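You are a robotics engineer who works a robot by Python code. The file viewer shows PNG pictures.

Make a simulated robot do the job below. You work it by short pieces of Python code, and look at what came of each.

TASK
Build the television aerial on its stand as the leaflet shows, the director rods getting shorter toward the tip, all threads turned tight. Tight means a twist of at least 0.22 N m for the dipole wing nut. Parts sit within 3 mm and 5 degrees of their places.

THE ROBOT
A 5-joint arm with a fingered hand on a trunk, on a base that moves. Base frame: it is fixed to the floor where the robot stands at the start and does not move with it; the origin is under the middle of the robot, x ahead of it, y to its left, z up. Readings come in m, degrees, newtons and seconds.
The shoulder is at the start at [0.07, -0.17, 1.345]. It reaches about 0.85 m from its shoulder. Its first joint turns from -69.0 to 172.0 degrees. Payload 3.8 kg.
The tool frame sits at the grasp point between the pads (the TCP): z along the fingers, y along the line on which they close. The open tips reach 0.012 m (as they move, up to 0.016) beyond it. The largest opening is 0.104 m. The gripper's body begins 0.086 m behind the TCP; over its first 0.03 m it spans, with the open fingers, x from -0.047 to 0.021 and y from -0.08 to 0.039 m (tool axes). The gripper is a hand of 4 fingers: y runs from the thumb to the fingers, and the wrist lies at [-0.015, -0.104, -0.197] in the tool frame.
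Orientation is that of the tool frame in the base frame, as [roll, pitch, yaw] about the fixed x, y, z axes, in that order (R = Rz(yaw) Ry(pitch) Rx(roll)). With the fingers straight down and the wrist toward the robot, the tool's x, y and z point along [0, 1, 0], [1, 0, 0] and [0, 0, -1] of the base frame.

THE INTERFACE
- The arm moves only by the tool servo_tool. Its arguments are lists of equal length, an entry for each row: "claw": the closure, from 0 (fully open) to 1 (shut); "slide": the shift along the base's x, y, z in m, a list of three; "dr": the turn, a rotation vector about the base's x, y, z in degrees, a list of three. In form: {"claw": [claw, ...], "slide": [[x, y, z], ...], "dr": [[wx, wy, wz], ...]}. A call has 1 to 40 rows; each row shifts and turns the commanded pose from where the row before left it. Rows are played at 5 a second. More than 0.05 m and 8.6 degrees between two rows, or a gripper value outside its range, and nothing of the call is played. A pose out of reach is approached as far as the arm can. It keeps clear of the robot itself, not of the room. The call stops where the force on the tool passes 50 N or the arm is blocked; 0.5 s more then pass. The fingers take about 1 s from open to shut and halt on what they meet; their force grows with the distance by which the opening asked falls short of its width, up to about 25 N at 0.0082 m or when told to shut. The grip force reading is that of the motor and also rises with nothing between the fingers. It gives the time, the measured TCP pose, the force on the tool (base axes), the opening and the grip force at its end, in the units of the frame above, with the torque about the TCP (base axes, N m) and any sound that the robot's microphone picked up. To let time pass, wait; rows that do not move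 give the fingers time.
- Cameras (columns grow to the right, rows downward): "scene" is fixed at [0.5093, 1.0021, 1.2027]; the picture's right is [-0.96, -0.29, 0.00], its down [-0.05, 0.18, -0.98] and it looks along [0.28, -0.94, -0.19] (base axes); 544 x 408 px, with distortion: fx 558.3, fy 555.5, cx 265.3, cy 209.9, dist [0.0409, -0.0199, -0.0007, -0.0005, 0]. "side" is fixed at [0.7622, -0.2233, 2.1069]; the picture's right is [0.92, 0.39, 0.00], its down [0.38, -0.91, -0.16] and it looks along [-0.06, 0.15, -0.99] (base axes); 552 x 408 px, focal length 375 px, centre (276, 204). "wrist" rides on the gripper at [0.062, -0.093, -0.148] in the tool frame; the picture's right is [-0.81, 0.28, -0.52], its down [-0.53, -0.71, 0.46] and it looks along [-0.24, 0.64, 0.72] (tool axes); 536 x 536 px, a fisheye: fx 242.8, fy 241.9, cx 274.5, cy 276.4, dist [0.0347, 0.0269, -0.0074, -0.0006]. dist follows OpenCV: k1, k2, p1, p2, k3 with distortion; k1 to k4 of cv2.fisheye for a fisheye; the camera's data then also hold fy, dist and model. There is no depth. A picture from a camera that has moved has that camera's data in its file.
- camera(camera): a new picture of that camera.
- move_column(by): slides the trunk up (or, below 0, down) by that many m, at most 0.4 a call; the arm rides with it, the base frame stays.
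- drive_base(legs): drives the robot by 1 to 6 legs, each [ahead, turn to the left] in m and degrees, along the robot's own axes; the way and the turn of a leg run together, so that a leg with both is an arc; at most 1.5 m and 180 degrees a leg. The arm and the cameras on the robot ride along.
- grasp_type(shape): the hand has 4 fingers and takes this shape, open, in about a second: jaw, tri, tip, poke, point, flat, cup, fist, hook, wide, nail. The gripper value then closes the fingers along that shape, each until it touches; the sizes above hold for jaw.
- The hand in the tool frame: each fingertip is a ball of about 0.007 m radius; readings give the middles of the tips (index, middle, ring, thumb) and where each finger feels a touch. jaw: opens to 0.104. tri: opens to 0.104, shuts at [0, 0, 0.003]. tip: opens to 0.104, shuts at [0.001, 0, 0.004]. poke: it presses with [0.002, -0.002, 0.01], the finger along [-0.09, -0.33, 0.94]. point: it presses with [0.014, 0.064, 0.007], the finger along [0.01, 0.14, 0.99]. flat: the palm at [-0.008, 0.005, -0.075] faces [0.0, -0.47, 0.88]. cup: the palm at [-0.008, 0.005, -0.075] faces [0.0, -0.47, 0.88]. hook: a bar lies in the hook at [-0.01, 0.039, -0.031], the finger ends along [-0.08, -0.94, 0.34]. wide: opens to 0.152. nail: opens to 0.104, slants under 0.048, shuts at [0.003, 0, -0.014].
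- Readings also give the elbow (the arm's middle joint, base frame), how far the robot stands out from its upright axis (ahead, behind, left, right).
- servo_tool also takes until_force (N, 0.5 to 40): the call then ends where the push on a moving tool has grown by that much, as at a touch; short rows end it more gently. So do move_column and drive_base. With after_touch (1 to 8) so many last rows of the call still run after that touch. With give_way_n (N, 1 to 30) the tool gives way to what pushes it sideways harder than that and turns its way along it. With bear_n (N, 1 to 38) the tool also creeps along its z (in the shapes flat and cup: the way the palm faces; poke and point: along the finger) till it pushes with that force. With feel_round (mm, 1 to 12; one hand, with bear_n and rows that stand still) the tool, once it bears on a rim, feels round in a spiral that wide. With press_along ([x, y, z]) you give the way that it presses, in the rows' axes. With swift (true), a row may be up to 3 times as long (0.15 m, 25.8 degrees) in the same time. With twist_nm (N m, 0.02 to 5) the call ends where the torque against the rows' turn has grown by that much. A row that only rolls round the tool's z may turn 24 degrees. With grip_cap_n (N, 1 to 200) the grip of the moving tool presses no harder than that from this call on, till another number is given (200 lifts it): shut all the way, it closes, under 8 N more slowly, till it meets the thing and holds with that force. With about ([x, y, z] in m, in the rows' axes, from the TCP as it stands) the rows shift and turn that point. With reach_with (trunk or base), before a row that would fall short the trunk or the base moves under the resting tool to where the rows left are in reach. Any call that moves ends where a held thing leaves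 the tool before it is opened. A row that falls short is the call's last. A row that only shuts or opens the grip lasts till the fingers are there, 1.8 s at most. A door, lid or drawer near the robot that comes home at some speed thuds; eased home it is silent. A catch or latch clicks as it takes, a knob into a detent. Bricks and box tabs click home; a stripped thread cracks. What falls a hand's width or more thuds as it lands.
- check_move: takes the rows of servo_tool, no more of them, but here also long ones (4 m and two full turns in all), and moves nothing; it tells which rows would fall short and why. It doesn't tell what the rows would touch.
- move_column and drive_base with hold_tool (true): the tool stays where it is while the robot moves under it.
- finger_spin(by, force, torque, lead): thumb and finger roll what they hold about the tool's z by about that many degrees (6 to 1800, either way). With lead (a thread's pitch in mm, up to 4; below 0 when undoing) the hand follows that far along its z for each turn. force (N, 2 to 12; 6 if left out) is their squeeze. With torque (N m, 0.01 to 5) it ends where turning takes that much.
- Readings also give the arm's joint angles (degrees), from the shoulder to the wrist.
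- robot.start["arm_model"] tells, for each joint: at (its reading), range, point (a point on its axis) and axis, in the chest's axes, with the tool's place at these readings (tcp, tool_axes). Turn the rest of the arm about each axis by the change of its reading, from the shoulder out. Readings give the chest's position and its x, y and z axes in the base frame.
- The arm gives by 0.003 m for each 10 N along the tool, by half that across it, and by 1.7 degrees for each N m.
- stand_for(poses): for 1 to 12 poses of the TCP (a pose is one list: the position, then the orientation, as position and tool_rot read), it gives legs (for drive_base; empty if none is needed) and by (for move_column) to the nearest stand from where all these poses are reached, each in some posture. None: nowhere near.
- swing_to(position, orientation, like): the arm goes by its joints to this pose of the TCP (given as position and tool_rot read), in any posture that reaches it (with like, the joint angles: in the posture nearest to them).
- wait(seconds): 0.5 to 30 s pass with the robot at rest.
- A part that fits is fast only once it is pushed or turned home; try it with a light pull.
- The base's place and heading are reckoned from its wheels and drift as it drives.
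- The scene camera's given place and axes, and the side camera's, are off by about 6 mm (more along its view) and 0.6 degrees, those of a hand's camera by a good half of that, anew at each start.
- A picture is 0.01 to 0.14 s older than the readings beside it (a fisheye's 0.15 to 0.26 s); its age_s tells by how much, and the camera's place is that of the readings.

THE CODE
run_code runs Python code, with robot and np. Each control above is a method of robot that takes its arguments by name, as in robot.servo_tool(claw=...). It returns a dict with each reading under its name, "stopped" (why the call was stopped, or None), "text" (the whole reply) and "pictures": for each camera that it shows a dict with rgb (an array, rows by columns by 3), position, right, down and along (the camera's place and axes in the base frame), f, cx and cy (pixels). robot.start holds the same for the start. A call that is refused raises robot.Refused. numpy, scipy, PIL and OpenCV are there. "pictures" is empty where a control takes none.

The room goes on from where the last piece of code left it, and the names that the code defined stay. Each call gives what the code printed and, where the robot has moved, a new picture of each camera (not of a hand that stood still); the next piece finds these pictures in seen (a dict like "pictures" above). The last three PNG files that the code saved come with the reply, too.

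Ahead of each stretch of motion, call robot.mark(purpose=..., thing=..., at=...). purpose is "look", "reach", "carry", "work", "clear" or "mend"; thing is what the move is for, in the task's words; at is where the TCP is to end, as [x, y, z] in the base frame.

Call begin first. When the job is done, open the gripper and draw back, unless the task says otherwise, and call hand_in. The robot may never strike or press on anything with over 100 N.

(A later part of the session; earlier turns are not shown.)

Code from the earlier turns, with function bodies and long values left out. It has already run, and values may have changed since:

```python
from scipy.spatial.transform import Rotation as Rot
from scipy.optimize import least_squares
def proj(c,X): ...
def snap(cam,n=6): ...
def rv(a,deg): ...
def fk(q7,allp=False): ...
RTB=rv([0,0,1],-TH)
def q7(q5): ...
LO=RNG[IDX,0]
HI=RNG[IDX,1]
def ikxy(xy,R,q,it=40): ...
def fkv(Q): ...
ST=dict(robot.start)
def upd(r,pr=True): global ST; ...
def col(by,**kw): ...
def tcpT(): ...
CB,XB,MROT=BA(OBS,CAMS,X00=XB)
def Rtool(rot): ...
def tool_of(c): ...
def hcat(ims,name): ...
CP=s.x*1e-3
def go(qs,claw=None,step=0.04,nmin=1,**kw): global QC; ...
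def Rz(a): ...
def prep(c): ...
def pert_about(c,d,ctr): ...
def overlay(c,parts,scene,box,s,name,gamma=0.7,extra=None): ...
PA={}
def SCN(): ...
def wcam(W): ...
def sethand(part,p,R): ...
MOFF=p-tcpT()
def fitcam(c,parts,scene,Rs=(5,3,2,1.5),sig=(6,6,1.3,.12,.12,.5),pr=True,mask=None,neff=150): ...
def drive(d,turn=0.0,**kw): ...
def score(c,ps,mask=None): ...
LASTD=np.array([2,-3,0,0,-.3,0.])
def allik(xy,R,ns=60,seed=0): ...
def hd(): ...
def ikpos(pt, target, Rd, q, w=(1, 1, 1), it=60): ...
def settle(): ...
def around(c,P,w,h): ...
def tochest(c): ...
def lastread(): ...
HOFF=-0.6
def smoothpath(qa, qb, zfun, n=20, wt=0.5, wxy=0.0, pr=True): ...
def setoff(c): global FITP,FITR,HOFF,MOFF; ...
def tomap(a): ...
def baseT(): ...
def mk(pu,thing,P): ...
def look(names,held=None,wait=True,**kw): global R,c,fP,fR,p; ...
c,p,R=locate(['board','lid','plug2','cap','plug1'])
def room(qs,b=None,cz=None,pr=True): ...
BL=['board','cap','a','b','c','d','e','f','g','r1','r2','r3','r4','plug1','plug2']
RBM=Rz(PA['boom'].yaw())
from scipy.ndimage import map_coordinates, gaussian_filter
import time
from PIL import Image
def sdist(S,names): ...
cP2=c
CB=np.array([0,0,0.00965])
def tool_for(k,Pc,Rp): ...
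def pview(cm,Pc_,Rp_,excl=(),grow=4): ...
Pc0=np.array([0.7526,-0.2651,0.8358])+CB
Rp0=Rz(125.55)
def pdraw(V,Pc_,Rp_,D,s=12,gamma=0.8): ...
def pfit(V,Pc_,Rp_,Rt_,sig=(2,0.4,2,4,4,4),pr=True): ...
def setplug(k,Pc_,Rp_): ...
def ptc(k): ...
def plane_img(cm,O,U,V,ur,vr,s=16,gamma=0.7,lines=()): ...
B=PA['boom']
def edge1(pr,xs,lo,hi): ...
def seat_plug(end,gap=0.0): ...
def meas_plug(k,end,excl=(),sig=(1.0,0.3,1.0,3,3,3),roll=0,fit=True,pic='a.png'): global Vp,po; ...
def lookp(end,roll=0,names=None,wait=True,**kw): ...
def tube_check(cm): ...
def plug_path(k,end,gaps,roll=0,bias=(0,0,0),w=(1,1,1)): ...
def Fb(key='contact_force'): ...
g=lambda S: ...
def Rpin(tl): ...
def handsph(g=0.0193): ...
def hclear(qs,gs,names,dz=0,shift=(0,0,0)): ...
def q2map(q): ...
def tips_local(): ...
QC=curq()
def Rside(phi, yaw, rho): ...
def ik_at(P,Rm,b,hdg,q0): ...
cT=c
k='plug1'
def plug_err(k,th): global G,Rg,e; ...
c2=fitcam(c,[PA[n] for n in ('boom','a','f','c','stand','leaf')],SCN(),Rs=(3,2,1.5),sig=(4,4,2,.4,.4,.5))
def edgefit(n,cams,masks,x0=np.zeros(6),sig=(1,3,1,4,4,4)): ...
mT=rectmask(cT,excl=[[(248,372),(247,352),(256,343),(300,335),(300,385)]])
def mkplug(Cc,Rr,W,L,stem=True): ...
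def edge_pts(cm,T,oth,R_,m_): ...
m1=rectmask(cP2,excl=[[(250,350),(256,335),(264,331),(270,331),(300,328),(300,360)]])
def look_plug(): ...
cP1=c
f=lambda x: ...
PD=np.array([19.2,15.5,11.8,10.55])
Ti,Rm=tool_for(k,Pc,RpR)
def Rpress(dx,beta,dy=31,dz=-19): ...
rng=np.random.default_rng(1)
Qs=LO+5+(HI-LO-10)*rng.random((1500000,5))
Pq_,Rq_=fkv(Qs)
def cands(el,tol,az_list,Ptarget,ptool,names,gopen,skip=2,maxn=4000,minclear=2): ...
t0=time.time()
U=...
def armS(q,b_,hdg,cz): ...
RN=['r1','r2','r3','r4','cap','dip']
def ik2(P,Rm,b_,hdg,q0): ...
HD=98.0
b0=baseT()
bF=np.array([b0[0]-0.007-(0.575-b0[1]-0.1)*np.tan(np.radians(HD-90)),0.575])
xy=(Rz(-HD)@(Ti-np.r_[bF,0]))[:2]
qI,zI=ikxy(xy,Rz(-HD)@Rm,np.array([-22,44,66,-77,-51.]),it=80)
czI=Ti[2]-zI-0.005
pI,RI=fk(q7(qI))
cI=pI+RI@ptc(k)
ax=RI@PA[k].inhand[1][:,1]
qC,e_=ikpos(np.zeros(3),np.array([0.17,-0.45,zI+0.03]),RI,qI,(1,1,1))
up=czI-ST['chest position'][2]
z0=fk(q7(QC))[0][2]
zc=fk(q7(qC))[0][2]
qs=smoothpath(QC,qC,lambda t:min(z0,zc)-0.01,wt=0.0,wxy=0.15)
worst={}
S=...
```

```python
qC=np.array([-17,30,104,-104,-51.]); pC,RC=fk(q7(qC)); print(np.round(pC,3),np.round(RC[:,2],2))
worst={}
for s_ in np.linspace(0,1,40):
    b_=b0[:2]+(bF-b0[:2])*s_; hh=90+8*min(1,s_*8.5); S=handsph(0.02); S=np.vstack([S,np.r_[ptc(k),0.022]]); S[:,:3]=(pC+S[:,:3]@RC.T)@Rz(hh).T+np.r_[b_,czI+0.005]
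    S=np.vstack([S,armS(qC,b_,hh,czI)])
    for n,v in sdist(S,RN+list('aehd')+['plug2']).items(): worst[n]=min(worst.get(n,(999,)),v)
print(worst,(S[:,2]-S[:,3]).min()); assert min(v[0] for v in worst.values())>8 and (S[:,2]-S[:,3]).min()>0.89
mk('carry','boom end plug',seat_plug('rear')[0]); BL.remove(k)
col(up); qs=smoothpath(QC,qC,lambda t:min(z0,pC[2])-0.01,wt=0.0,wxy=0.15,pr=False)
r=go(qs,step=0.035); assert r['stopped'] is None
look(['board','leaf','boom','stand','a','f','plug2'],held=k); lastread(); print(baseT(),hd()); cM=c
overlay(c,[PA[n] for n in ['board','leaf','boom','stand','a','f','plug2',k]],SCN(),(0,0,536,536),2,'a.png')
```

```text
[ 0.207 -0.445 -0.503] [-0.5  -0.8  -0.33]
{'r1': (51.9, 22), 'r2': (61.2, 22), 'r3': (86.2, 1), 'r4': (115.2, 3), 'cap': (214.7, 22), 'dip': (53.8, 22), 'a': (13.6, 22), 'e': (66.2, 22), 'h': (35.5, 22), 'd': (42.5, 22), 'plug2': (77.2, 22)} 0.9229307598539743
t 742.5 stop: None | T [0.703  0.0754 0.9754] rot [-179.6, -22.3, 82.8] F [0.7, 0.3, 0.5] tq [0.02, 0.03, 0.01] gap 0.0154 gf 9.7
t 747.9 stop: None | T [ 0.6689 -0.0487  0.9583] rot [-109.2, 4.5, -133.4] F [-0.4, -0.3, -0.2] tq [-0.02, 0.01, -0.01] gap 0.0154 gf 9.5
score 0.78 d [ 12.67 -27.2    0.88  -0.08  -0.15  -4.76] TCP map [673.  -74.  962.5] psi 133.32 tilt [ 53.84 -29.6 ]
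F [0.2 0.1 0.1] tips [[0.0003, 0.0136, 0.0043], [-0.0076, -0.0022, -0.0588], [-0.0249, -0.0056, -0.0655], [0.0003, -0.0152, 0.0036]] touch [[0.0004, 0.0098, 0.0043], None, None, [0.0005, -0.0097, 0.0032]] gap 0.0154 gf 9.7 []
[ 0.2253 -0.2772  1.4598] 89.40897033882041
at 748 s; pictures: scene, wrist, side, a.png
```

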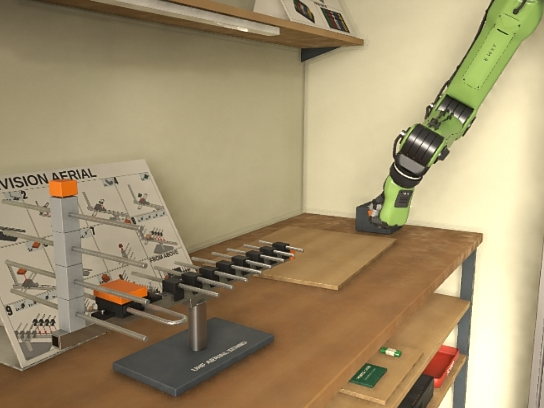

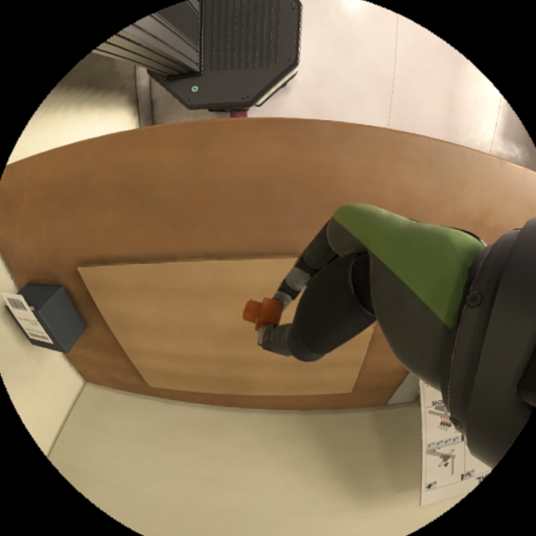

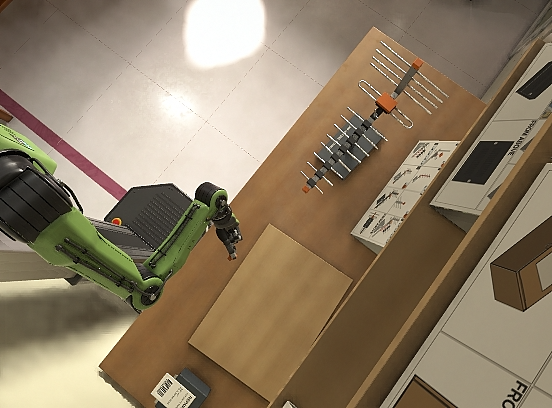

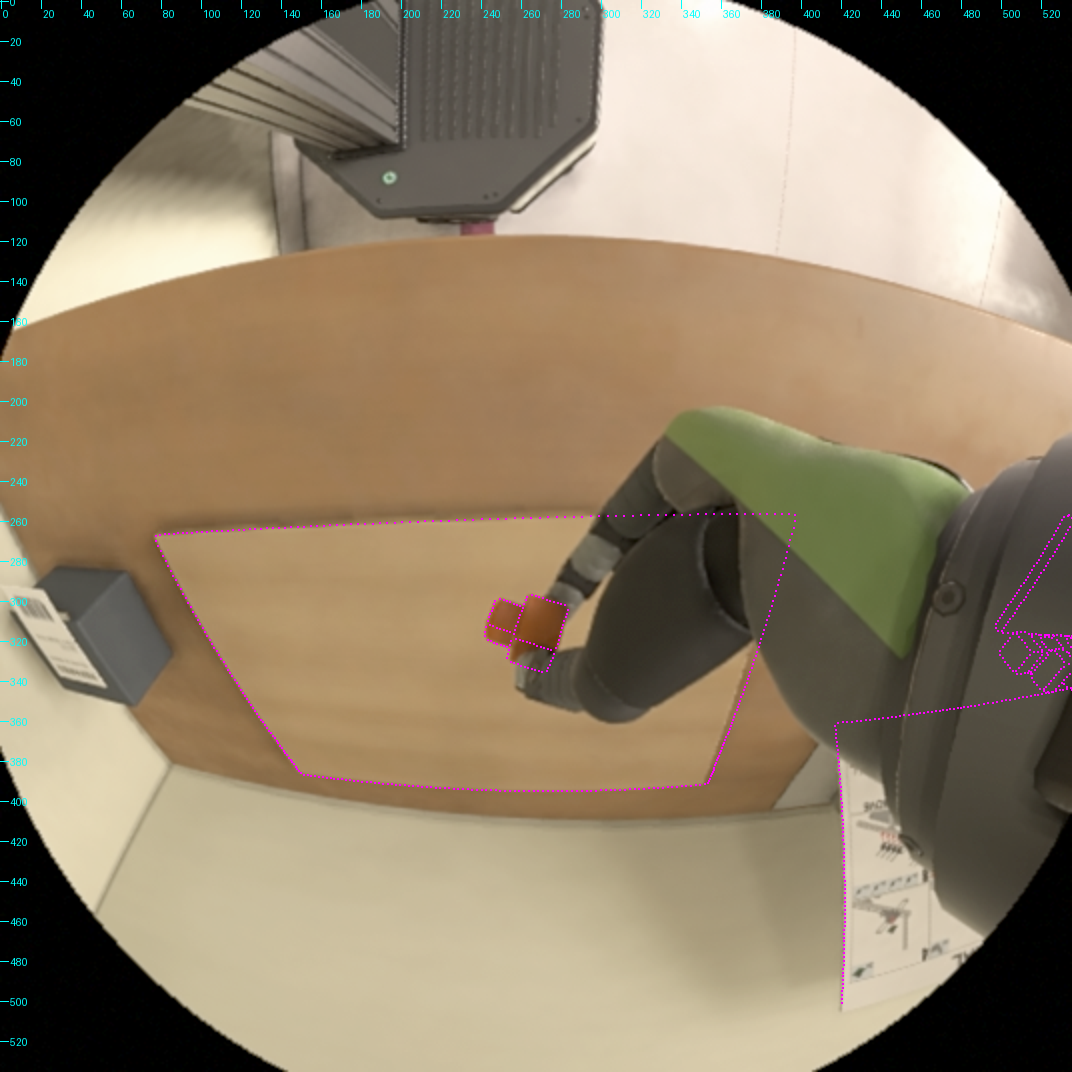

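```python
def setoff(c):
    global MOFF,HOFF,FITR,FITP
    p,R=tool_of(c); MOFF=p-tcpT(); HOFF=Rot.from_matrix(R@(RTB.T@Rtool(ST['tool_rot'])).T).as_rotvec(degrees=True)[2]; FITR=tcpT().copy(); FITP=p.copy()
setoff(c); fP,fR=tochest(c); b0=baseT(); print(HOFF,hd(),b0)
crel=Rz(-hd())@(c['position']-b0); print(crel)
best=None
for s_ in np.arange(0.2,0.5,0.02):
    b_=b0+np.array([-0.007-(s_-0.1)*np.sin(np.radians(8)),0.1+(s_-0.1)*np.cos(np.radians(8)),0]); cm=dict(c); cm['position']=b_+Rz(98)@crel
    for a_ in ('right','down','along'): cm[a_]=Rz(98-hd())@c[a_]
    v=B.l(cm['position'])-B.l(PA['plug2'].w(CB)); print(round(s_,2),np.round(v*1000),np.round(proj(cm,PA['plug2'].w(CB))[0]))
```

```text
-4.657834226638732 90.07370395443013 [ 0.2277 -0.2823  1.4598]
[ 0.2066 -0.3206 -0.3699]
0.2 [-218.  -85.  155.] [303. 368.]
0.22 [-223.  -66.  155.] [285. 368.]
0.24 [-227.  -46.  155.] [267. 367.]
0.26 [-231.  -27.  155.] [250. 366.]
0.28 [-236.   -7.  155.] [232. 365.]
0.3 [-240.   12.  155.] [215. 364.]
0.32 [-244.   32.  155.] [198. 362.]
0.34 [-249.   52.  155.] [182. 360.]
0.36 [-253.   71.  155.] [166. 358.]
0.38 [-257.   91.  155.] [151. 356.]
0.4 [-261.  110.  155.] [137. 354.]
0.42 [-266.  130.  155.] [124. 352.]
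0.44 [-270.  149.  155.] [111. 350.]
0.46 [-274.  169.  155.] [ 99. 348.]
0.48 [-279.  188.  155.] [ 88. 346.]
at 748 s; pictures: none, as the robot has not moved
```

```python
r=upd(robot.drive_base(legs=[[0.1,98.0-hd()],[0.19,0]])); print(r['stopped'])
look(['board','leaf','boom','stand','a','f','c','h'],held=k); print(baseT(),hd()); cV=c
cV=fitcam(c,[PA[n] for n in ('boom','a','f','c','h','stand')],SCN(),Rs=(3,2,1.5),sig=(4,4,2,.3,.3,.5))
I1,o1,us,vs=plane_img(cV,B.w([-0.0093,0,0]),-RBM[:,1],-RBM[:,2],(365,430),(-22,26),s=20); I1.save('a.png')
P2_=PA['plug2']; Ps,Rs_=seat_plug('tip'); P2_.t=Ps-Rs_@CB; P2_.R=Rs_
Vq=pview(cV,P2_.w(CB),P2_.R,grow=3); PDs=PD.copy(); PD=np.array([19.3,15.5,0.1,0.1]); Pf,Rf=pfit(Vq,P2_.w(CB),P2_.R,RBM,sig=(0.4,3,1,4,2,2)); pdraw(Vq,Pf,Rf,PD).save('b.png'); PD=PDs
```

```text
t 750.9 stop: None | T [0.5711 0.2966 0.9599] rot [-109.2, 4.3, -125.4] F [-0.5, -1.3, 0.0] tq [0.02, -0.02, 0.03] gap 0.0154 gf 10.1
None
score 0.70 d [ 45.09 -13.29   1.88  -0.51  -0.14  -5.11] TCP map [607.5 284.6 963.8] psi 143.33 tilt [ 59.9  -22.73]
[0.196  0.0177 1.4605] 97.81573306842209
cam d [ 0.5   0.67 -0.33 -0.4  -0.18 -0.08] n 157 / 184 med 0.29 in 0.67
pfit [ 0.06 -0.16  0.99 -0.95 -0.68  4.11] sd [0.22 0.08 0.16 0.45 0.88 0.5 ] cost 564
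at 751 s; pictures: scene, wrist, side, a.png, b.png
```

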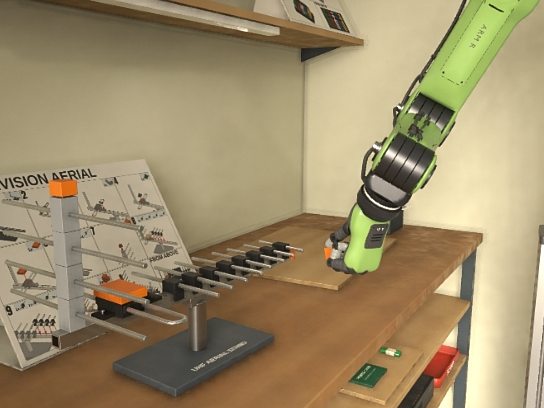

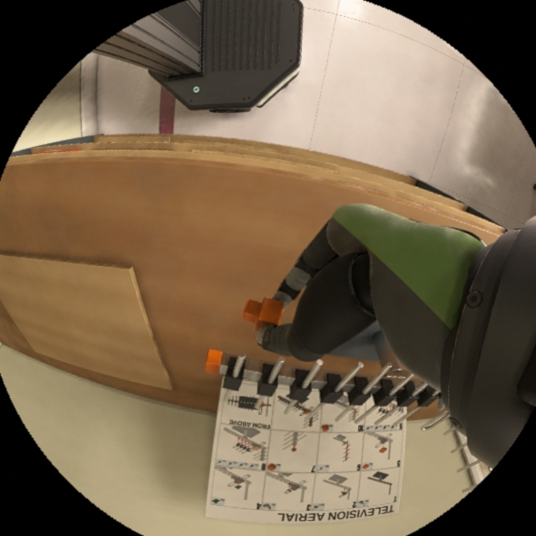

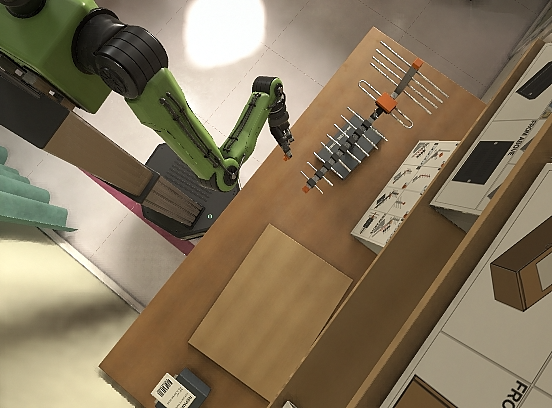

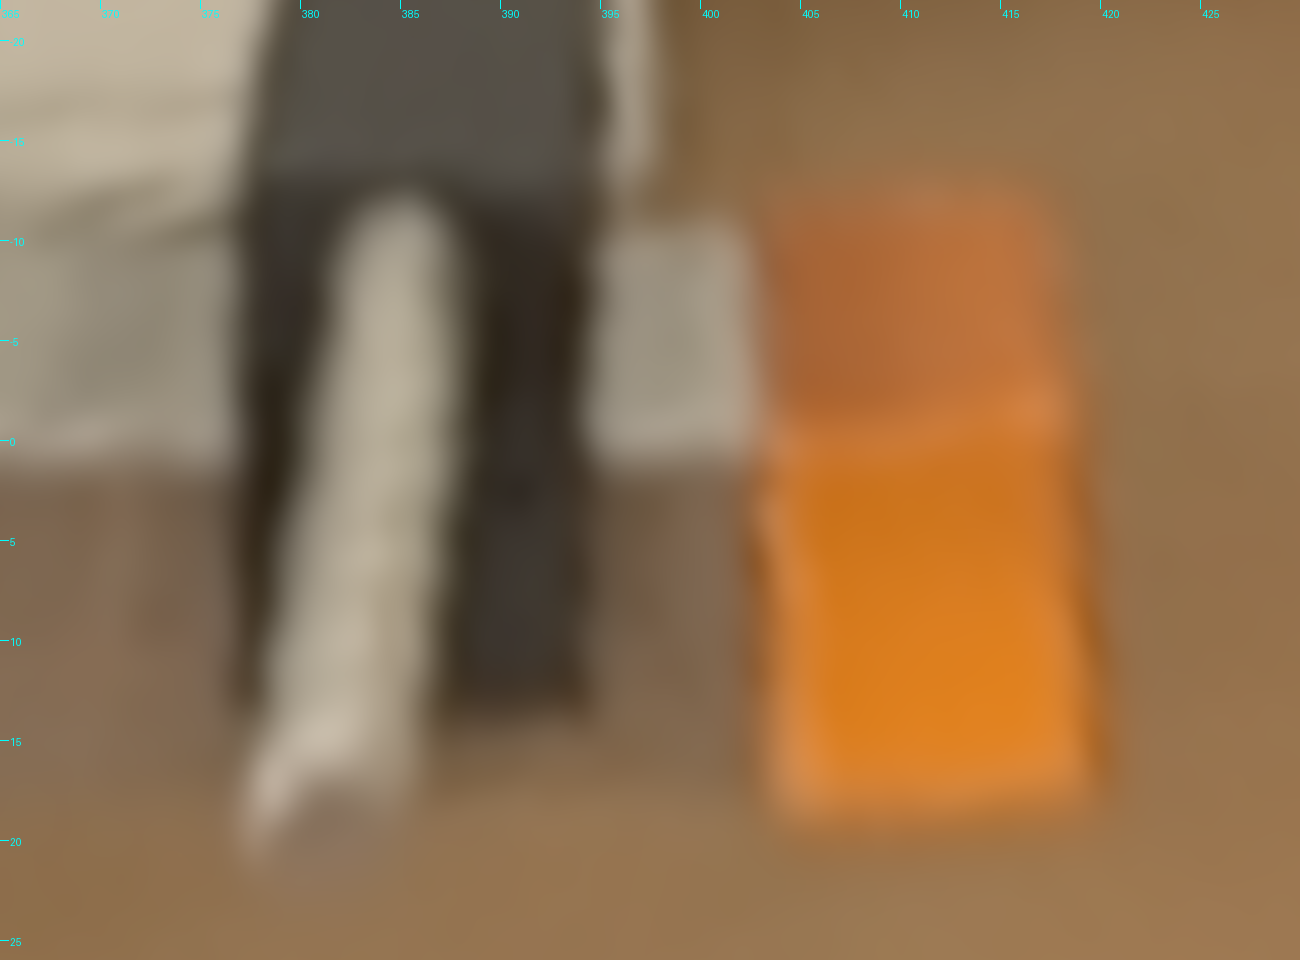

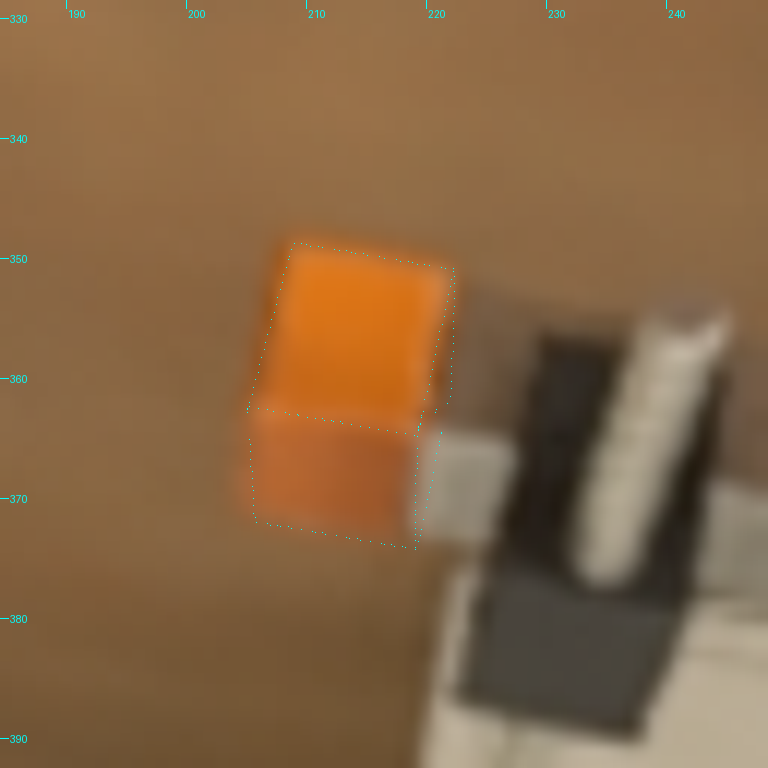

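```python
def box_edges(h):
    E=[]
    for ax_ in range(3):
        o=[i for i in range(3) if i!=ax_]
        for s1 in (-1,1):
            for s2 in (-1,1):
                a=np.zeros(3); a[o[0]]=s1*h[o[0]]; a[o[1]]=s2*h[o[1]]; d=np.zeros(3); d[ax_]=h[ax_]; n1=np.zeros(3); n1[o[0]]=s1; n2=np.zeros(3); n2[o[1]]=s2
                E.append((a-d,a+d,n1,n2,'%s%s%s'%('xyz'[ax_],'-+'[s1>0],'-+'[s2>0])))
    return E
def edge_slope(cm,A_,B_,mask=None,hw=2.4,frac=0.72):
    ts=0.5+np.linspace(-0.5,0.5,15)*frac; uv=proj(cm,A_+(B_-A_)*ts[:,None]); L=np.linalg.norm(uv[-1]-uv[0])
    if L<7: return None
    d=(uv[-1]-uv[0])/L; n=np.array([-d[1],d[0]]); s=(uv-uv.mean(0))@d; ok=np.ones(len(s),bool)
    if mask is not None:
        for o in (-hw,0,hw): w_=np.round(uv+n*o).astype(int); ok&=mask[w_[:,1],w_[:,0]]
    if ok.sum()<9: return None
    uv,s=uv[ok],s[ok]; s=s-s.mean(); im=np.asarray(cm.get('rgbf',cm['rgb']),float); os_=np.arange(-hw,hw+.01,0.3); sl=0
    for it in range(12):
        P=uv[:,None]+n*(os_[None,:,None]+sl*s[:,None,None]); I=np.stack([map_coordinates(im[...,j],[P[...,1],P[...,0]],order=3,mode='nearest') for j in range(3)],-1)
        M=I.mean(0); G_=np.gradient(M,0.3,axis=0); Rr=I-M
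        # nuisance: per-channel linear change of both side levels
        cols=[(s[:,None,None]*G_[None]).ravel()]
        for j in range(3):
            for b_ in (np.ones(len(os_)),(M[:,j]-M[:,j].mean())/(np.ptp(M[:,j])+5)):
                Z=np.zeros_like(I); Z[...,j]=s[:,None]*b_[None]; cols.append(Z.ravel())
        A=np.stack(cols,1); x_=np.linalg.lstsq(A,Rr.ravel(),rcond=None)[0]; sl-=x_[0]
    res=Rr.ravel()-A@x_; sd=res.std()*np.sqrt(np.linalg.inv(A.T@A+1e-9*np.eye(7))[0,0]*8)
    return np.arctan2(d[1],d[0])+np.arctan(sl),sd,ts[ok][[0,-1]]
def orient(views,C0,R0,h,skip=lambda i,nm:False,x0=(0,0,0),floor=0.008,pr=True):
    x=np.array(x0,float)
    for outer in range(2):
        Rr=R0@Rot.from_rotvec(x,degrees=True).as_matrix(); obs=[]
        for i,(cm,m_,dC) in enumerate(views):
            Cc=C0+R0@np.array(dC)*1e-3; cl=Rr.T@(cm['position']-Cc)
            for a,b_,n1,n2,nm in box_edges(h):
                f1,f2=n1@(cl-a)/np.linalg.norm(cl),n2@(cl-a)/np.linalg.norm(cl)
                if max(f1,f2)<0.2 or skip(i,nm): continue
                o=edge_slope(cm,Cc+Rr@a,Cc+Rr@b_,m_)
                if o: obs.append((i,nm,a,b_,Cc,o[0],np.hypot(o[1],floor),o[2]))
        def f(x):
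            Rr=R0@Rot.from_rotvec(x,degrees=True).as_matrix(); r_=[]
            for i,nm,a,b_,Cc,an,sd,tt in obs:
                uv=proj(views[i][0],Cc+(a+(b_-a)*tt[:,None])@Rr.T); d=uv[1]-uv[0]; r_.append(((np.arctan2(d[1],d[0])-an+np.pi)%(2*np.pi)-np.pi)/sd)
            return np.r_[r_,x/10]
        so=least_squares(f,x+1e-3,loss='cauchy',f_scale=2); x=so.x
    sd=np.sqrt(np.diag(np.linalg.inv(so.jac.T@so.jac)))
    if pr: print('rot',np.round(x,2),'total %.2f'%np.linalg.norm(x),'sd',np.round(sd,2),[(o[0],o[1],round(float(r_),1),round(float(np.degrees(o[6])),1)) for o,r_ in zip(obs,so.fun)])
    return x
hP=np.array([9.6,7.6,9.6])*1e-3; C0=P2_.w(CB)
c3=fitcam(cP1,[PA[n] for n in ('boom','a','f','c','stand','leaf')],SCN(),Rs=(4,3,2,1.5),sig=(4,4,2,.3,.3,.5))
VW=[(cT,mT,(0,-1,0.3)),(c2,None,(0,-1,0)),(c3,None,(0,-1,0)),(cV,None,(0,-1,0.5))]
for v in VW: orient([v],C0,RBM,hP,x0=(-3,0,0))
xT=orient(VW,C0,RBM,hP,x0=(-3,0,0))
print('reference, flat on the board'); orient([(cP2,m1,(0.75,-0.3,0))],Pc0,Rp0,hP)
T=mkplug(C0+RBM@[0,-0.001,0],RBM@Rot.from_rotvec(xT,degrees=True).as_matrix(),19.3,15.4,False)
hcat([overlay(v[0],[T],[T],around(v[0],C0,48,48),10,None) for v in VW],'a.png')
```

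```text
cam d [-1.01 -6.7   3.34 -0.3  -0.17  0.1 ] n 339 / 393 med 0.18 in 0.73
rot [ 6.93 -8.01 -6.55] total 12.46 sd [11.48  2.33  0.86] [(0, 'x--', 0.9, 0.7), (0, 'x-+', -1.4, 4.0), (0, 'x++', -0.3, 0.9), (0, 'y-+', -8.5, 1.0), (0, 'z--', -0.1, 1.0)]
rot [-2.31 -0.98 -1.66] total 3.01 sd [4.61 1.81 3.97] [(0, 'x--', -6.0, 1.2), (0, 'x-+', 0.4, 1.0), (0, 'x++', 0.2, 0.8), (0, 'z--', -0.1, 0.5), (0, 'z-+', -1.5, 2.3), (0, 'z+-', 0.3, 0.5)]
rot [  3.87  -1.01 -24.79] total 25.11 sd [10.34  3.12 14.18] [(0, 'x--', -1.8, 4.3), (0, 'x-+', 1.5, 7.5), (0, 'x++', -0.6, 5.8), (0, 'z--', 4.1, 2.5), (0, 'z+-', -0.4, 2.6)]
rot [-2.99  3.4   1.99] total 4.94 sd [1.07 9.53 1.95] [(0, 'y--', 0.1, 0.7), (0, 'y-+', 2.4, 1.9), (0, 'y++', -2.1, 1.5), (0, 'z--', 0.4, 0.9), (0, 'z-+', -0.6, 1.4)]
rot [-4.41 -0.13 -0.56] total 4.45 sd [0.49 0.32 0.53] [(0, 'x--', 0.3, 0.5), (0, 'x++', 0.7, 0.9), (0, 'y--', -7.9, 1.1), (0, 'y-+', -11.3, 1.5), (0, 'z--', 4.2, 0.7), (0, 'z-+', -1.0, 0.8), (1, 'x--', -6.3, 1.1), (1, 'x-+', 0.7, 1.0), (1, 'x++', 0.7, 0.7), (1, 'z--', 0.2, 0.5), (1, 'z-+', -1.5, 2.3), (1, 'z+-', 0.2, 0.5), (2, 'x--', -2.3, 2.2), (2, 'x-+', -0.9, 0.7), (2, 'x++', -0.6, 4.3), (2, 'z--', 1.6, 1.1), (2, 'z-+', -0.0, 2.0), (2, 'z+-', -1.3, 0.6), (3, 'y--', 0.3, 0.6), (3, 'y-+', 6.9, 0.9), (3, 'y++', -2.9, 1.3), (3, 'z--', 0.9, 0.6), (3, 'z-+', -3.5, 0.8)]
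reference, flat on the board
rot [-0.03 -3.18  3.55] total 4.76 sd [1.36 1.12 0.76] [(0, 'x-+', 0.9, 0.7), (0, 'x+-', -1.1, 45.7), (0, 'x++', -2.8, 0.8), (0, 'y--', 3.9, 2.1), (0, 'y-+', 0.2, 0.8), (0, 'y++', -10.2, 0.7), (0, 'z-+', -0.1, 1.9), (0, 'z++', 0.1, 3.0)]
at 751 s; pictures: a.png
```

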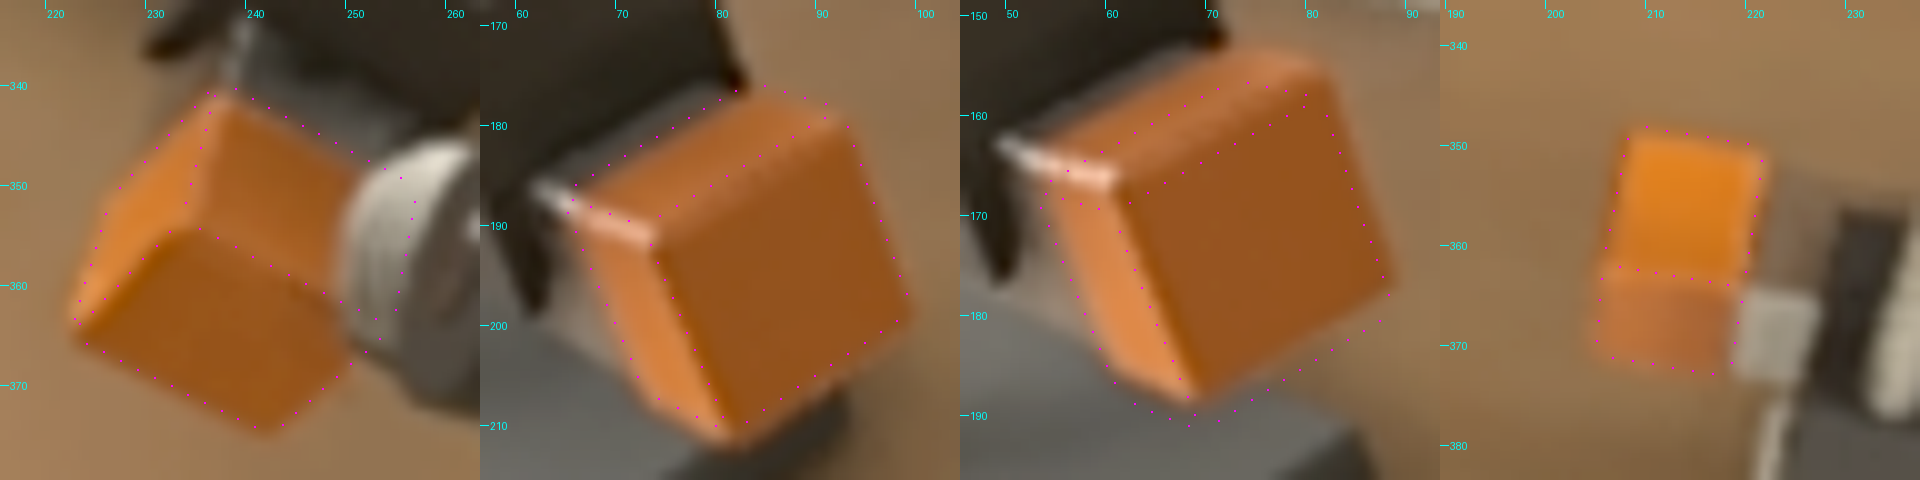

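```python
d_=(0.575-baseT()[1])/np.sin(np.radians(hd())); print(d_)
r=drive(d_*0.99); assert r['stopped'] is None
LR=['boom','dip','stand','leaf','lid','r1','r2','r3','r4','cap','e','b']
look(LR,held=k); print(baseT(),hd()); lastread()
overlay(c,[PA[n] for n in LR+[k]],SCN(),(0,100,436,536),2.5,'a.png')
```

```text
0.5625223749603115
t 754.8 stop: None | T [0.4343 0.8474 0.9586] rot [-109.1, 4.2, -124.8] F [0.0, 0.1, -0.5] tq [0.03, 0.0, 0.02] gap 0.0154 gf 9.7
base T [0.0523 0.5402 1.4621] heading 103.57
score 0.47 d [104.8   -9.93  -0.87  -0.49  -0.31  -5.11] TCP map [532.5 837.  961.2] psi 143.73 tilt [ 60.51 -22.12]
[0.123  0.566  1.4612] 98.47836260365833
F [-0.1  0.  -0.2] tips [[0.0003, 0.0136, 0.0043], [-0.0076, -0.0022, -0.0588], [-0.0249, -0.0056, -0.0655], [0.0003, -0.0152, 0.0036]] touch [[-0.0001, 0.0095, 0.0041], None, None, [0.0001, -0.0104, 0.0038]] gap 0.0154 gf 9.9 []
at 755 s; pictures: scene, wrist, side, a.png
```

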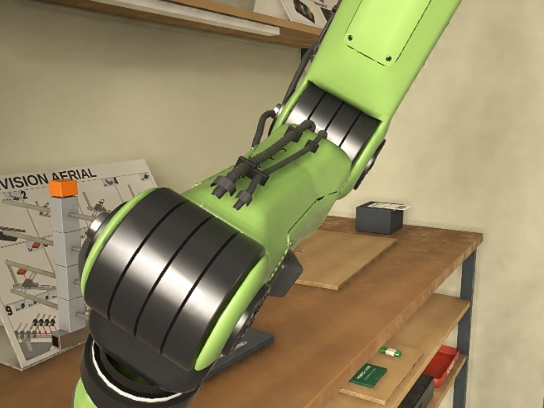

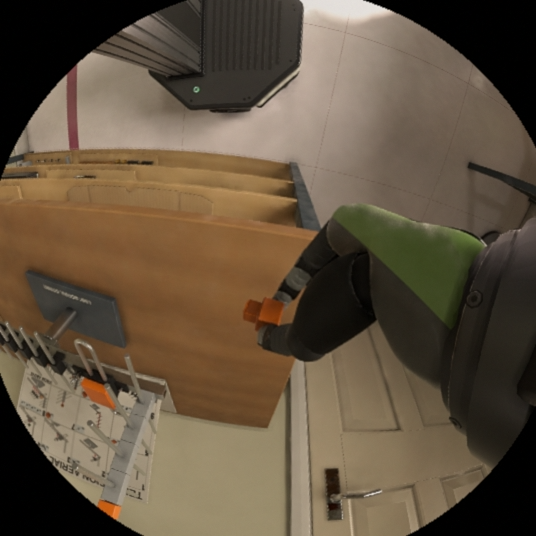

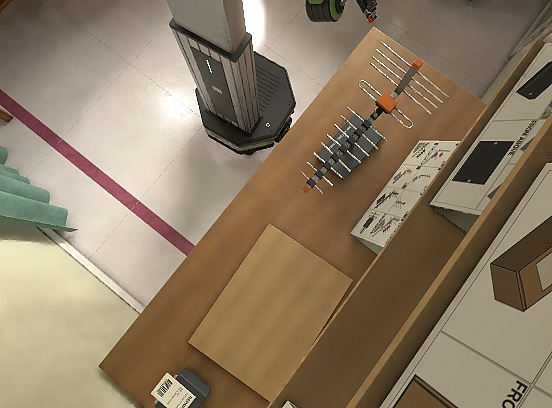

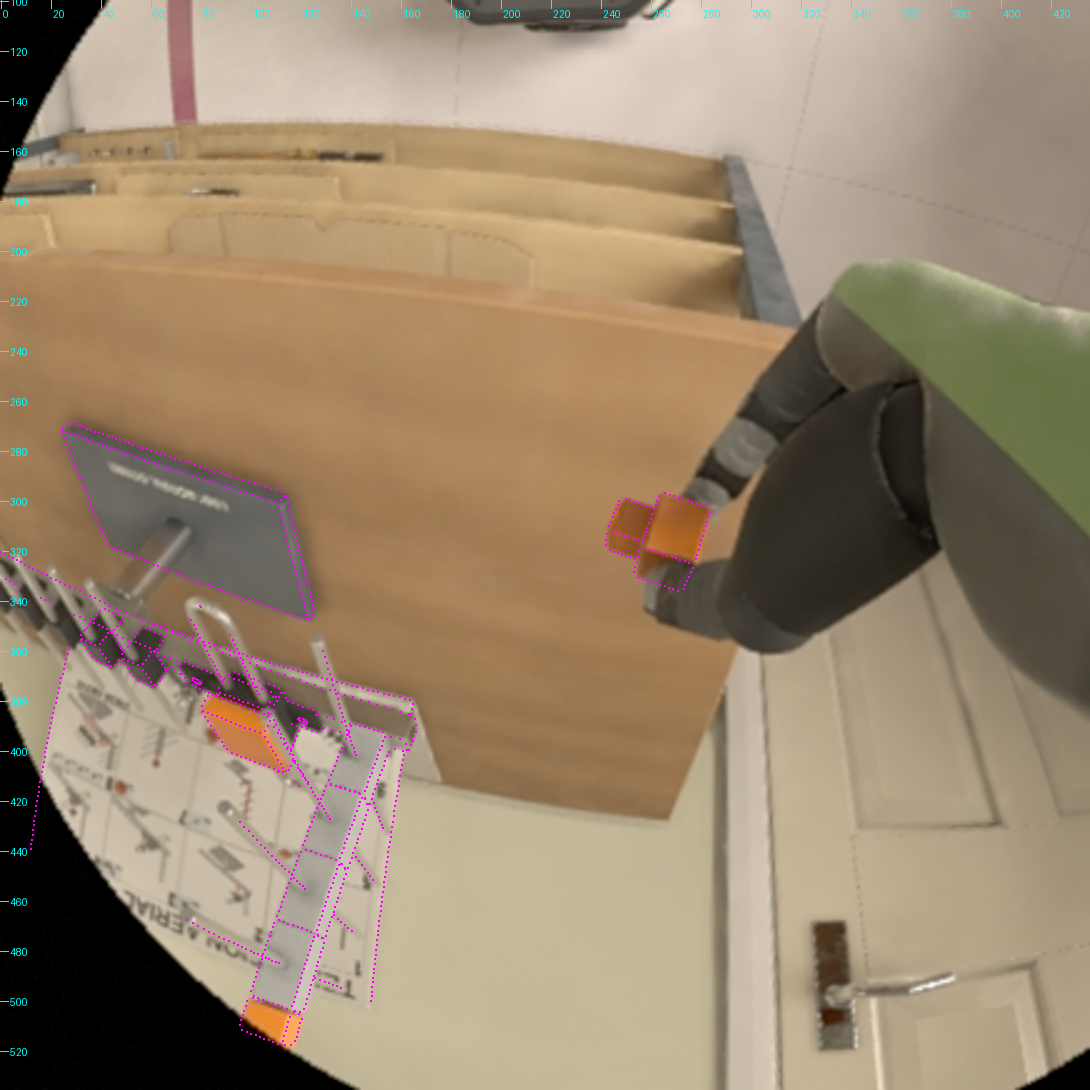

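```python
Pc,Rp=seat_plug('rear',0.005); Ti,Rm=tool_for(k,Pc,Rp@rv([0,1,0],90))
qI,zI=ikxy(fP(Ti)[:2],fR(Rm),np.array([-24,43,67,-76,-49.]),it=80); dz=fP(Ti)[2]-zI; print(np.round(qI,1),'trunk change needed',dz)
pt=ptc(k); qE,e_=ikpos(pt,fP(seat_plug('rear',0.0245)[0]),fR(Rm),qI,(1,1,1)); print(np.round(qE,1),np.round(e_,2))
z0=fk(q7(QC))[0][2]; ze=fk(q7(qE))[0][2]
qs=smoothpath(QC,qE,lambda t:z0+(ze-z0)*t-0.003,wt=0.0,wxy=0.1,pr=False)
print(np.round([B.l(q2map(q_)[0])*1000 for q_ in qs[::2]]).tolist())
cl=hclear(qs,[0.02]*len(qs),RN+['boom']); print(cl)
ca=min(min(v[0] for v in sdist(armS(q_,baseT(),hd(),ST['chest position'][2]),RN).values()) for q_ in qs); print('arm',ca); room(qs)
assert min(v[0] for v in cl.values())>12 and ca>10 and abs(dz)<0.012
r=go(qs,step=0.03); assert r['stopped'] is None
look(LR,held=k); lastread(); meas_plug(k,'rear',roll=90,fit=False,pic=None)
overlay(c,[PA[n] for n in LR+[k]],SCN(),around(c,PA[k].w(CB)+RBM@[0,-0.03,0.01],200,200),4.5,'a.png')
```

```text
[-23.6  42.8  67.2 -76.6 -49.1] trunk change needed 0.006790789772341599
[-20.9  43.2  66.6 -77.9 -51. ] [ 0.04 -0.01  0.01]
[[-234.0, 176.0, 17.0], [-210.0, 170.0, 13.0], [-187.0, 163.0, 9.0], [-163.0, 155.0, 7.0], [-140.0, 148.0, 4.0], [-117.0, 141.0, 1.0], [-93.0, 133.0, -1.0], [-70.0, 126.0, -4.0], [-47.0, 119.0, -6.0], [-25.0, 111.0, -8.0], [-2.0, 103.0, -9.0]]
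{'r1': (40.2, 1, 20), 'r2': (38.4, 21, 20), 'r3': (35.1, 21, 20), 'r4': (57.8, 21, 20), 'cap': (148.5, 7, 20), 'dip': (84.9, 1, 20), 'boom': (28.8, 0, 20), 'table': (41.4, 20)}
arm 36.5
room {'shelf': 0.363, 'leaf': 0.211, 'wall': 1.191, 'back': 0.404}
t 757.6 stop: None | T [0.6674 0.7772 0.932 ] rot [-89.6, 1.5, -125.8] F [0.0, -0.2, -1.0] tq [0.02, -0.01, -0.01] gap 0.0154 gf 9.8
joints off plan [-0.1269  0.081   0.5346 -0.4814  0.1124]
score 0.22 d [ 98.7  -32.64  -0.83  -0.41  -0.66  -5.38] TCP map [757.8 743.4 933.2] psi 26.33 tilt [ 63.93 -26.03]
F [-0.3 -0.3 -0.1] tips [[0.0003, 0.0136, 0.0043], [-0.0076, -0.0022, -0.0588], [-0.0249, -0.0056, -0.0655], [0.0003, -0.0152, 0.0036]] touch [[0.0003, 0.0098, 0.0037], None, None, [0.0002, -0.0103, 0.003]] gap 0.0154 gf 10.1 []
stem tip vs hole [ -0.39 -11.34  -2.04] centre vs seat [ -0.4  -21.89  -2.  ] rot [-0.12  0.36 -0.03] centre in tool [ 3.27 -0.19  3.67]
at 758 s; pictures: scene, wrist, side, a.png
```

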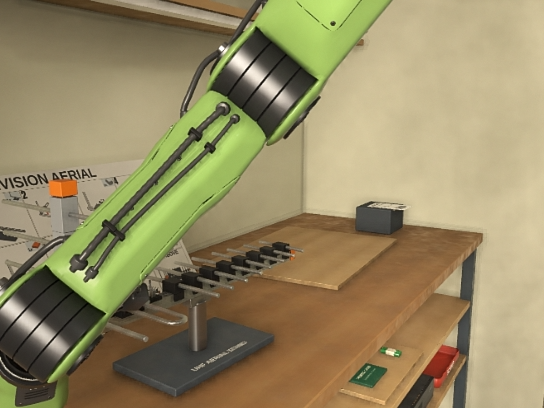

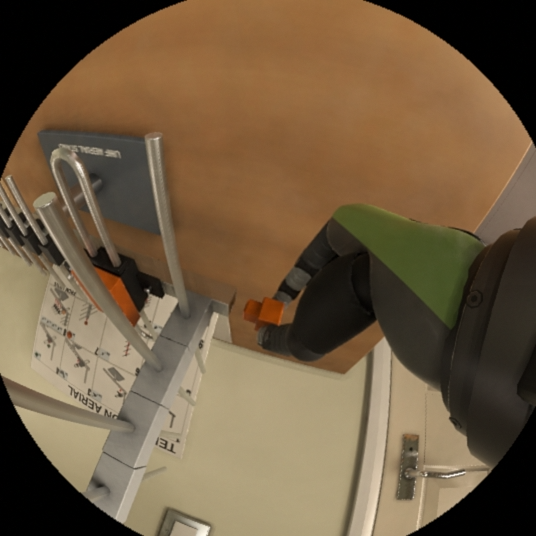

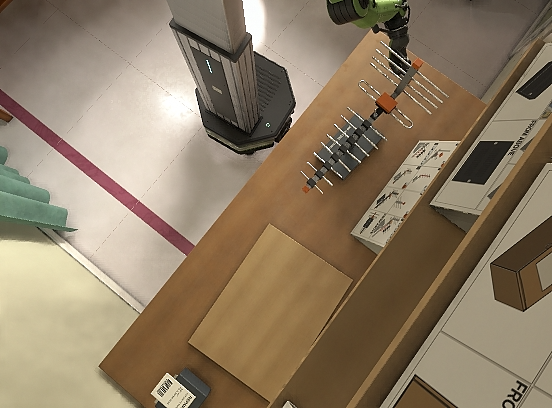

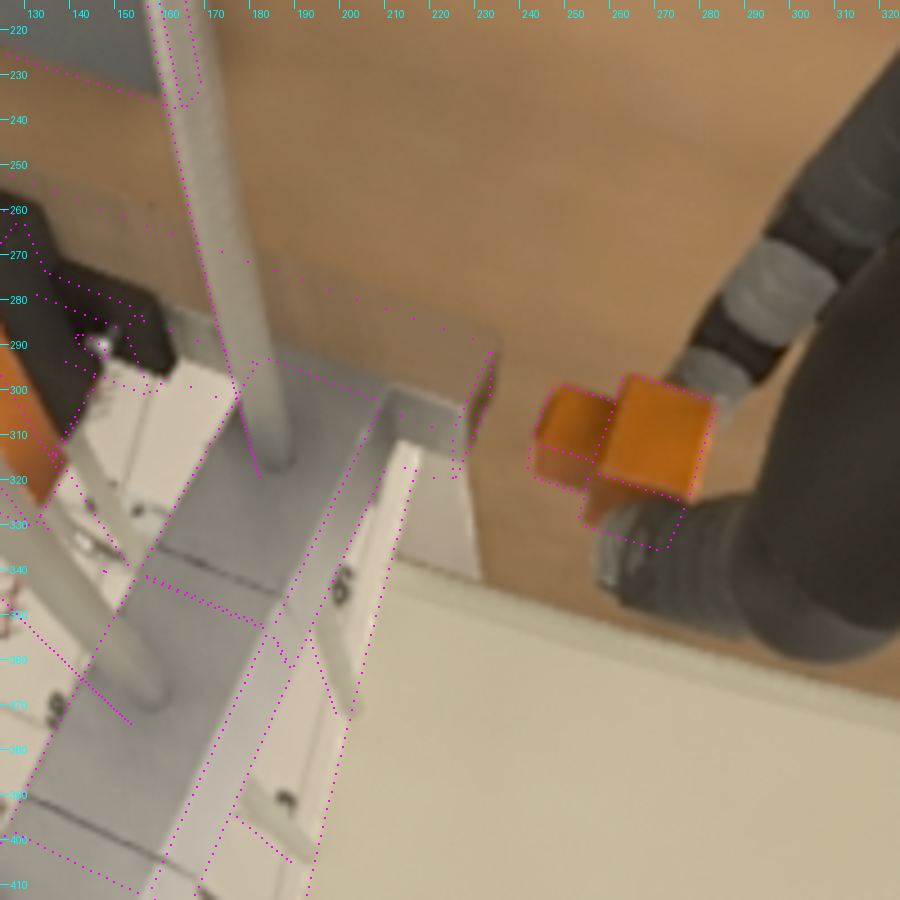

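```python
def relook(names,held=None,starts=None,sig=(6,6,6,.5,.5,.6),new=True,wait=True):
    global c,p,R,fP,fR
    if new:
        if wait: settle()
        W=snap('wrist',8)
    else: W=c['W']
    c0=prep(wcam(W)); ps=[PA[n] for n in names]; best=None; pT=tool_of(c0)[0]
    guess=tomap(tcpT())-pT
    for st in (starts or [(0,0,0)]):
        d=np.r_[guess*1000+np.array(st),LASTD[3:]]; cc=pert_about(c0,d,pT)
        if held: sethand(PA[held],*tool_of(cc))
        cc=fitcam(cc,ps,SCN(),Rs=(4,3,2,1.5),sig=sig,pr=False); s=score(cc,ps,None); cc['d']=cc['d']+d
        if best is None or s>best[0]: best=(s,cc)
    s,c=best; c['W']=W; p,R=tool_of(c); LASTD[:]=c['d']; setoff(c); fP,fR=tochest(c)
    if held: sethand(PA[held],p,R)
    print('score %.2f'%s,'d',np.round(c['d'],2),'TCP map',np.round(p*1000,1),'z off %.1f'%((p[2]-tcpT()[2])*1000))
relook(LR,held=k,new=False,starts=[(a_,b_,c_) for a_ in (-4,0,4) for b_ in (0,3) for c_ in (2,5)])
print(CP,MROT); meas_plug(k,'rear',roll=90,fit=False,pic=None)
overlay(c,[PA[n] for n in LR+[k]],SCN(),(0,110,330,530),3,'a.png')
overlay(c,[PA[n] for n in LR+[k]],SCN(),around(c,PA[k].w(CB)+RBM@[0,-0.03,0.005],130,100),9,'b.png')
```

```text
score 0.35 d [ 96.6  -32.     4.07  -0.32  -0.29  -5.25] TCP map [755.7 744.1 938.1] z off 6.1
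[ 0.0585 -0.0918 -0.1414] [-0.2035  0.029   0.4284]
stem tip vs hole [  1.7  -11.82   2.83] centre vs seat [  1.73 -22.37   2.89] rot [-0.17 -0.01  0.1 ] centre in tool [ 3.27 -0.19  3.67]
at 758 s; pictures: a.png, b.png
```

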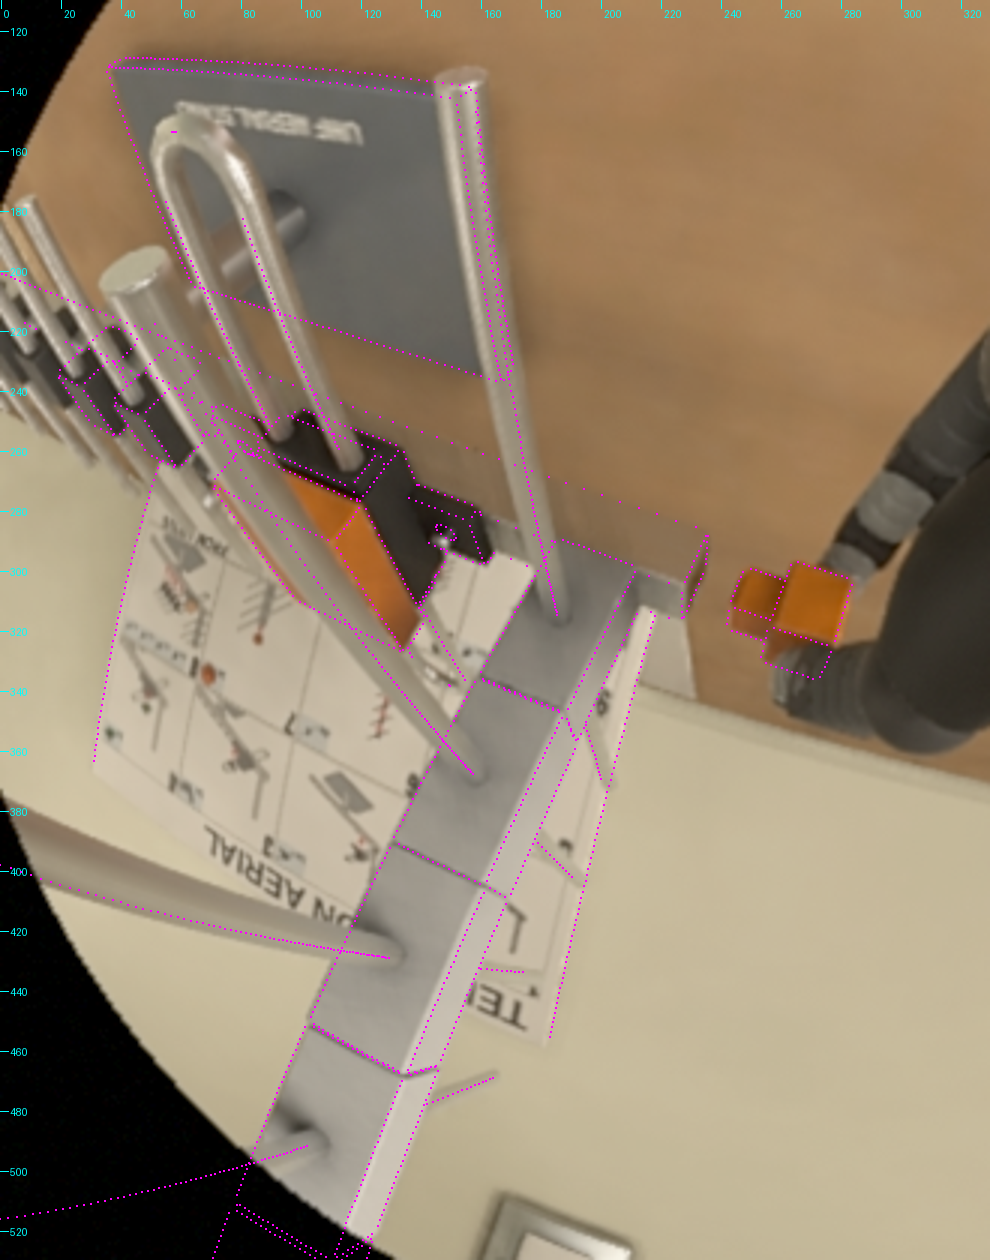

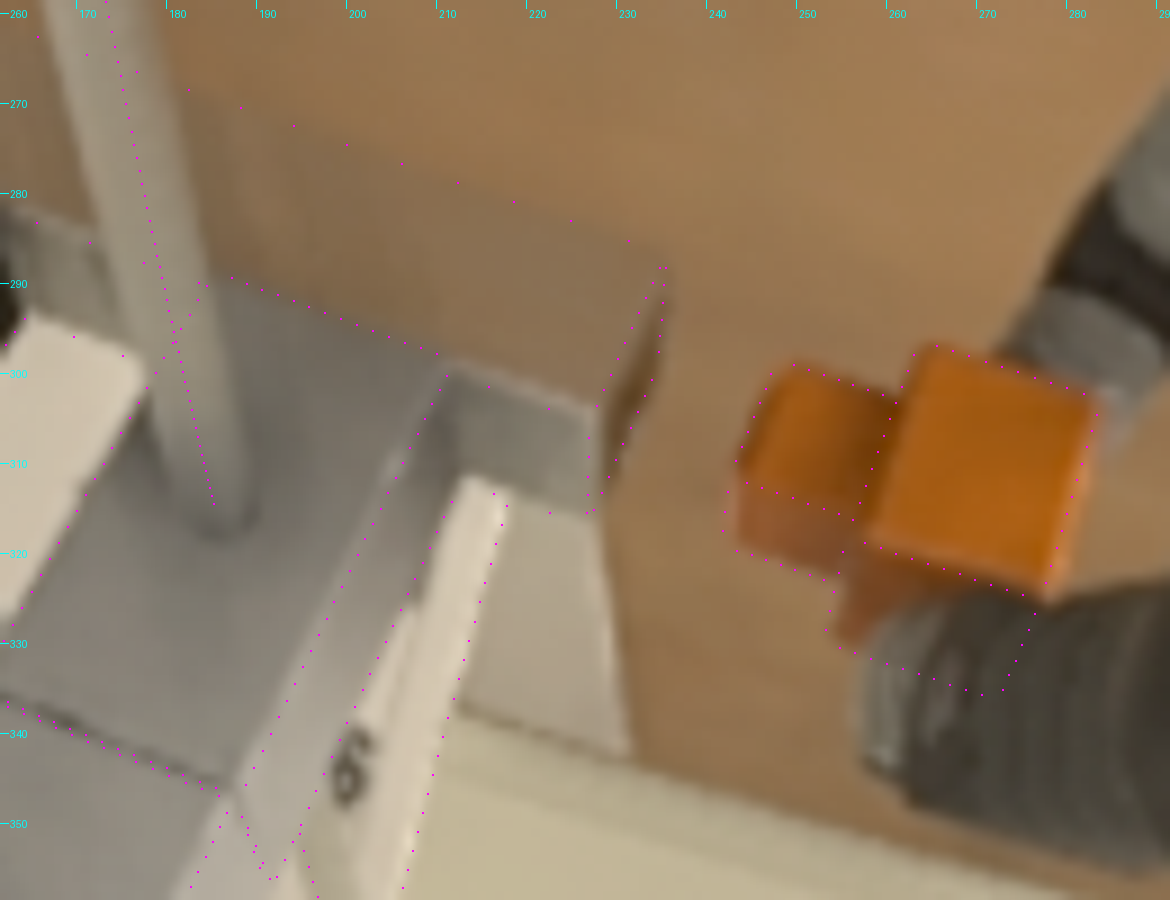

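```python
INH0=PA[k].inhand
meas_plug(k,'rear',roll=90,sig=(1,0.3,0.6,3,3,3))
def rear_check(cm,pic=None):
    I1,o1,us,vs=plane_img(cm,B.w([-0.00886,0,0]),RBM[:,1],-RBM[:,2],(25,100),(-14,24))
    I2,o2,us2,vs2=plane_img(cm,B.w([0,0,0]),RBM[:,1],-RBM[:,0],(25,100),(-16,16))
    m=(us>57)&(us<64); m2=(us>42)&(us<64)
    print('bottom',edge1(o1[:,m2].mean(1),vs,15,20),'top near',edge1(o1[:,m].mean(1),vs,-2,2),'far',-edge1(o2[:,(us>60)&(us<65)].mean(1),vs2,-12,-6),'end',edge1(o2[(vs2>-6)&(vs2<6)].mean(0),us,64,70))
    if pic: im=Image.new('RGB',(I1.width,I1.height+I2.height)); im.paste(I2,(0,0)); im.paste(I1,(0,I2.height)); im.save(pic)
rear_check(c,'b.png')
```

```text
pfit [-0.34  0.36  0.2   3.36  2.33  2.52] sd [0.11 0.18 0.26 0.56 0.68 0.37] cost 333
stem tip vs hole [  2.47 -12.11   3.27] centre vs seat [  1.42 -22.62   2.54] rot [ 2.34  2.32 -3.26] centre in tool [2.94 0.17 3.87]
bottom 18.0 top near 0.19 far 7.75 end 67.56
at 758 s; pictures: a.png, b.png
```

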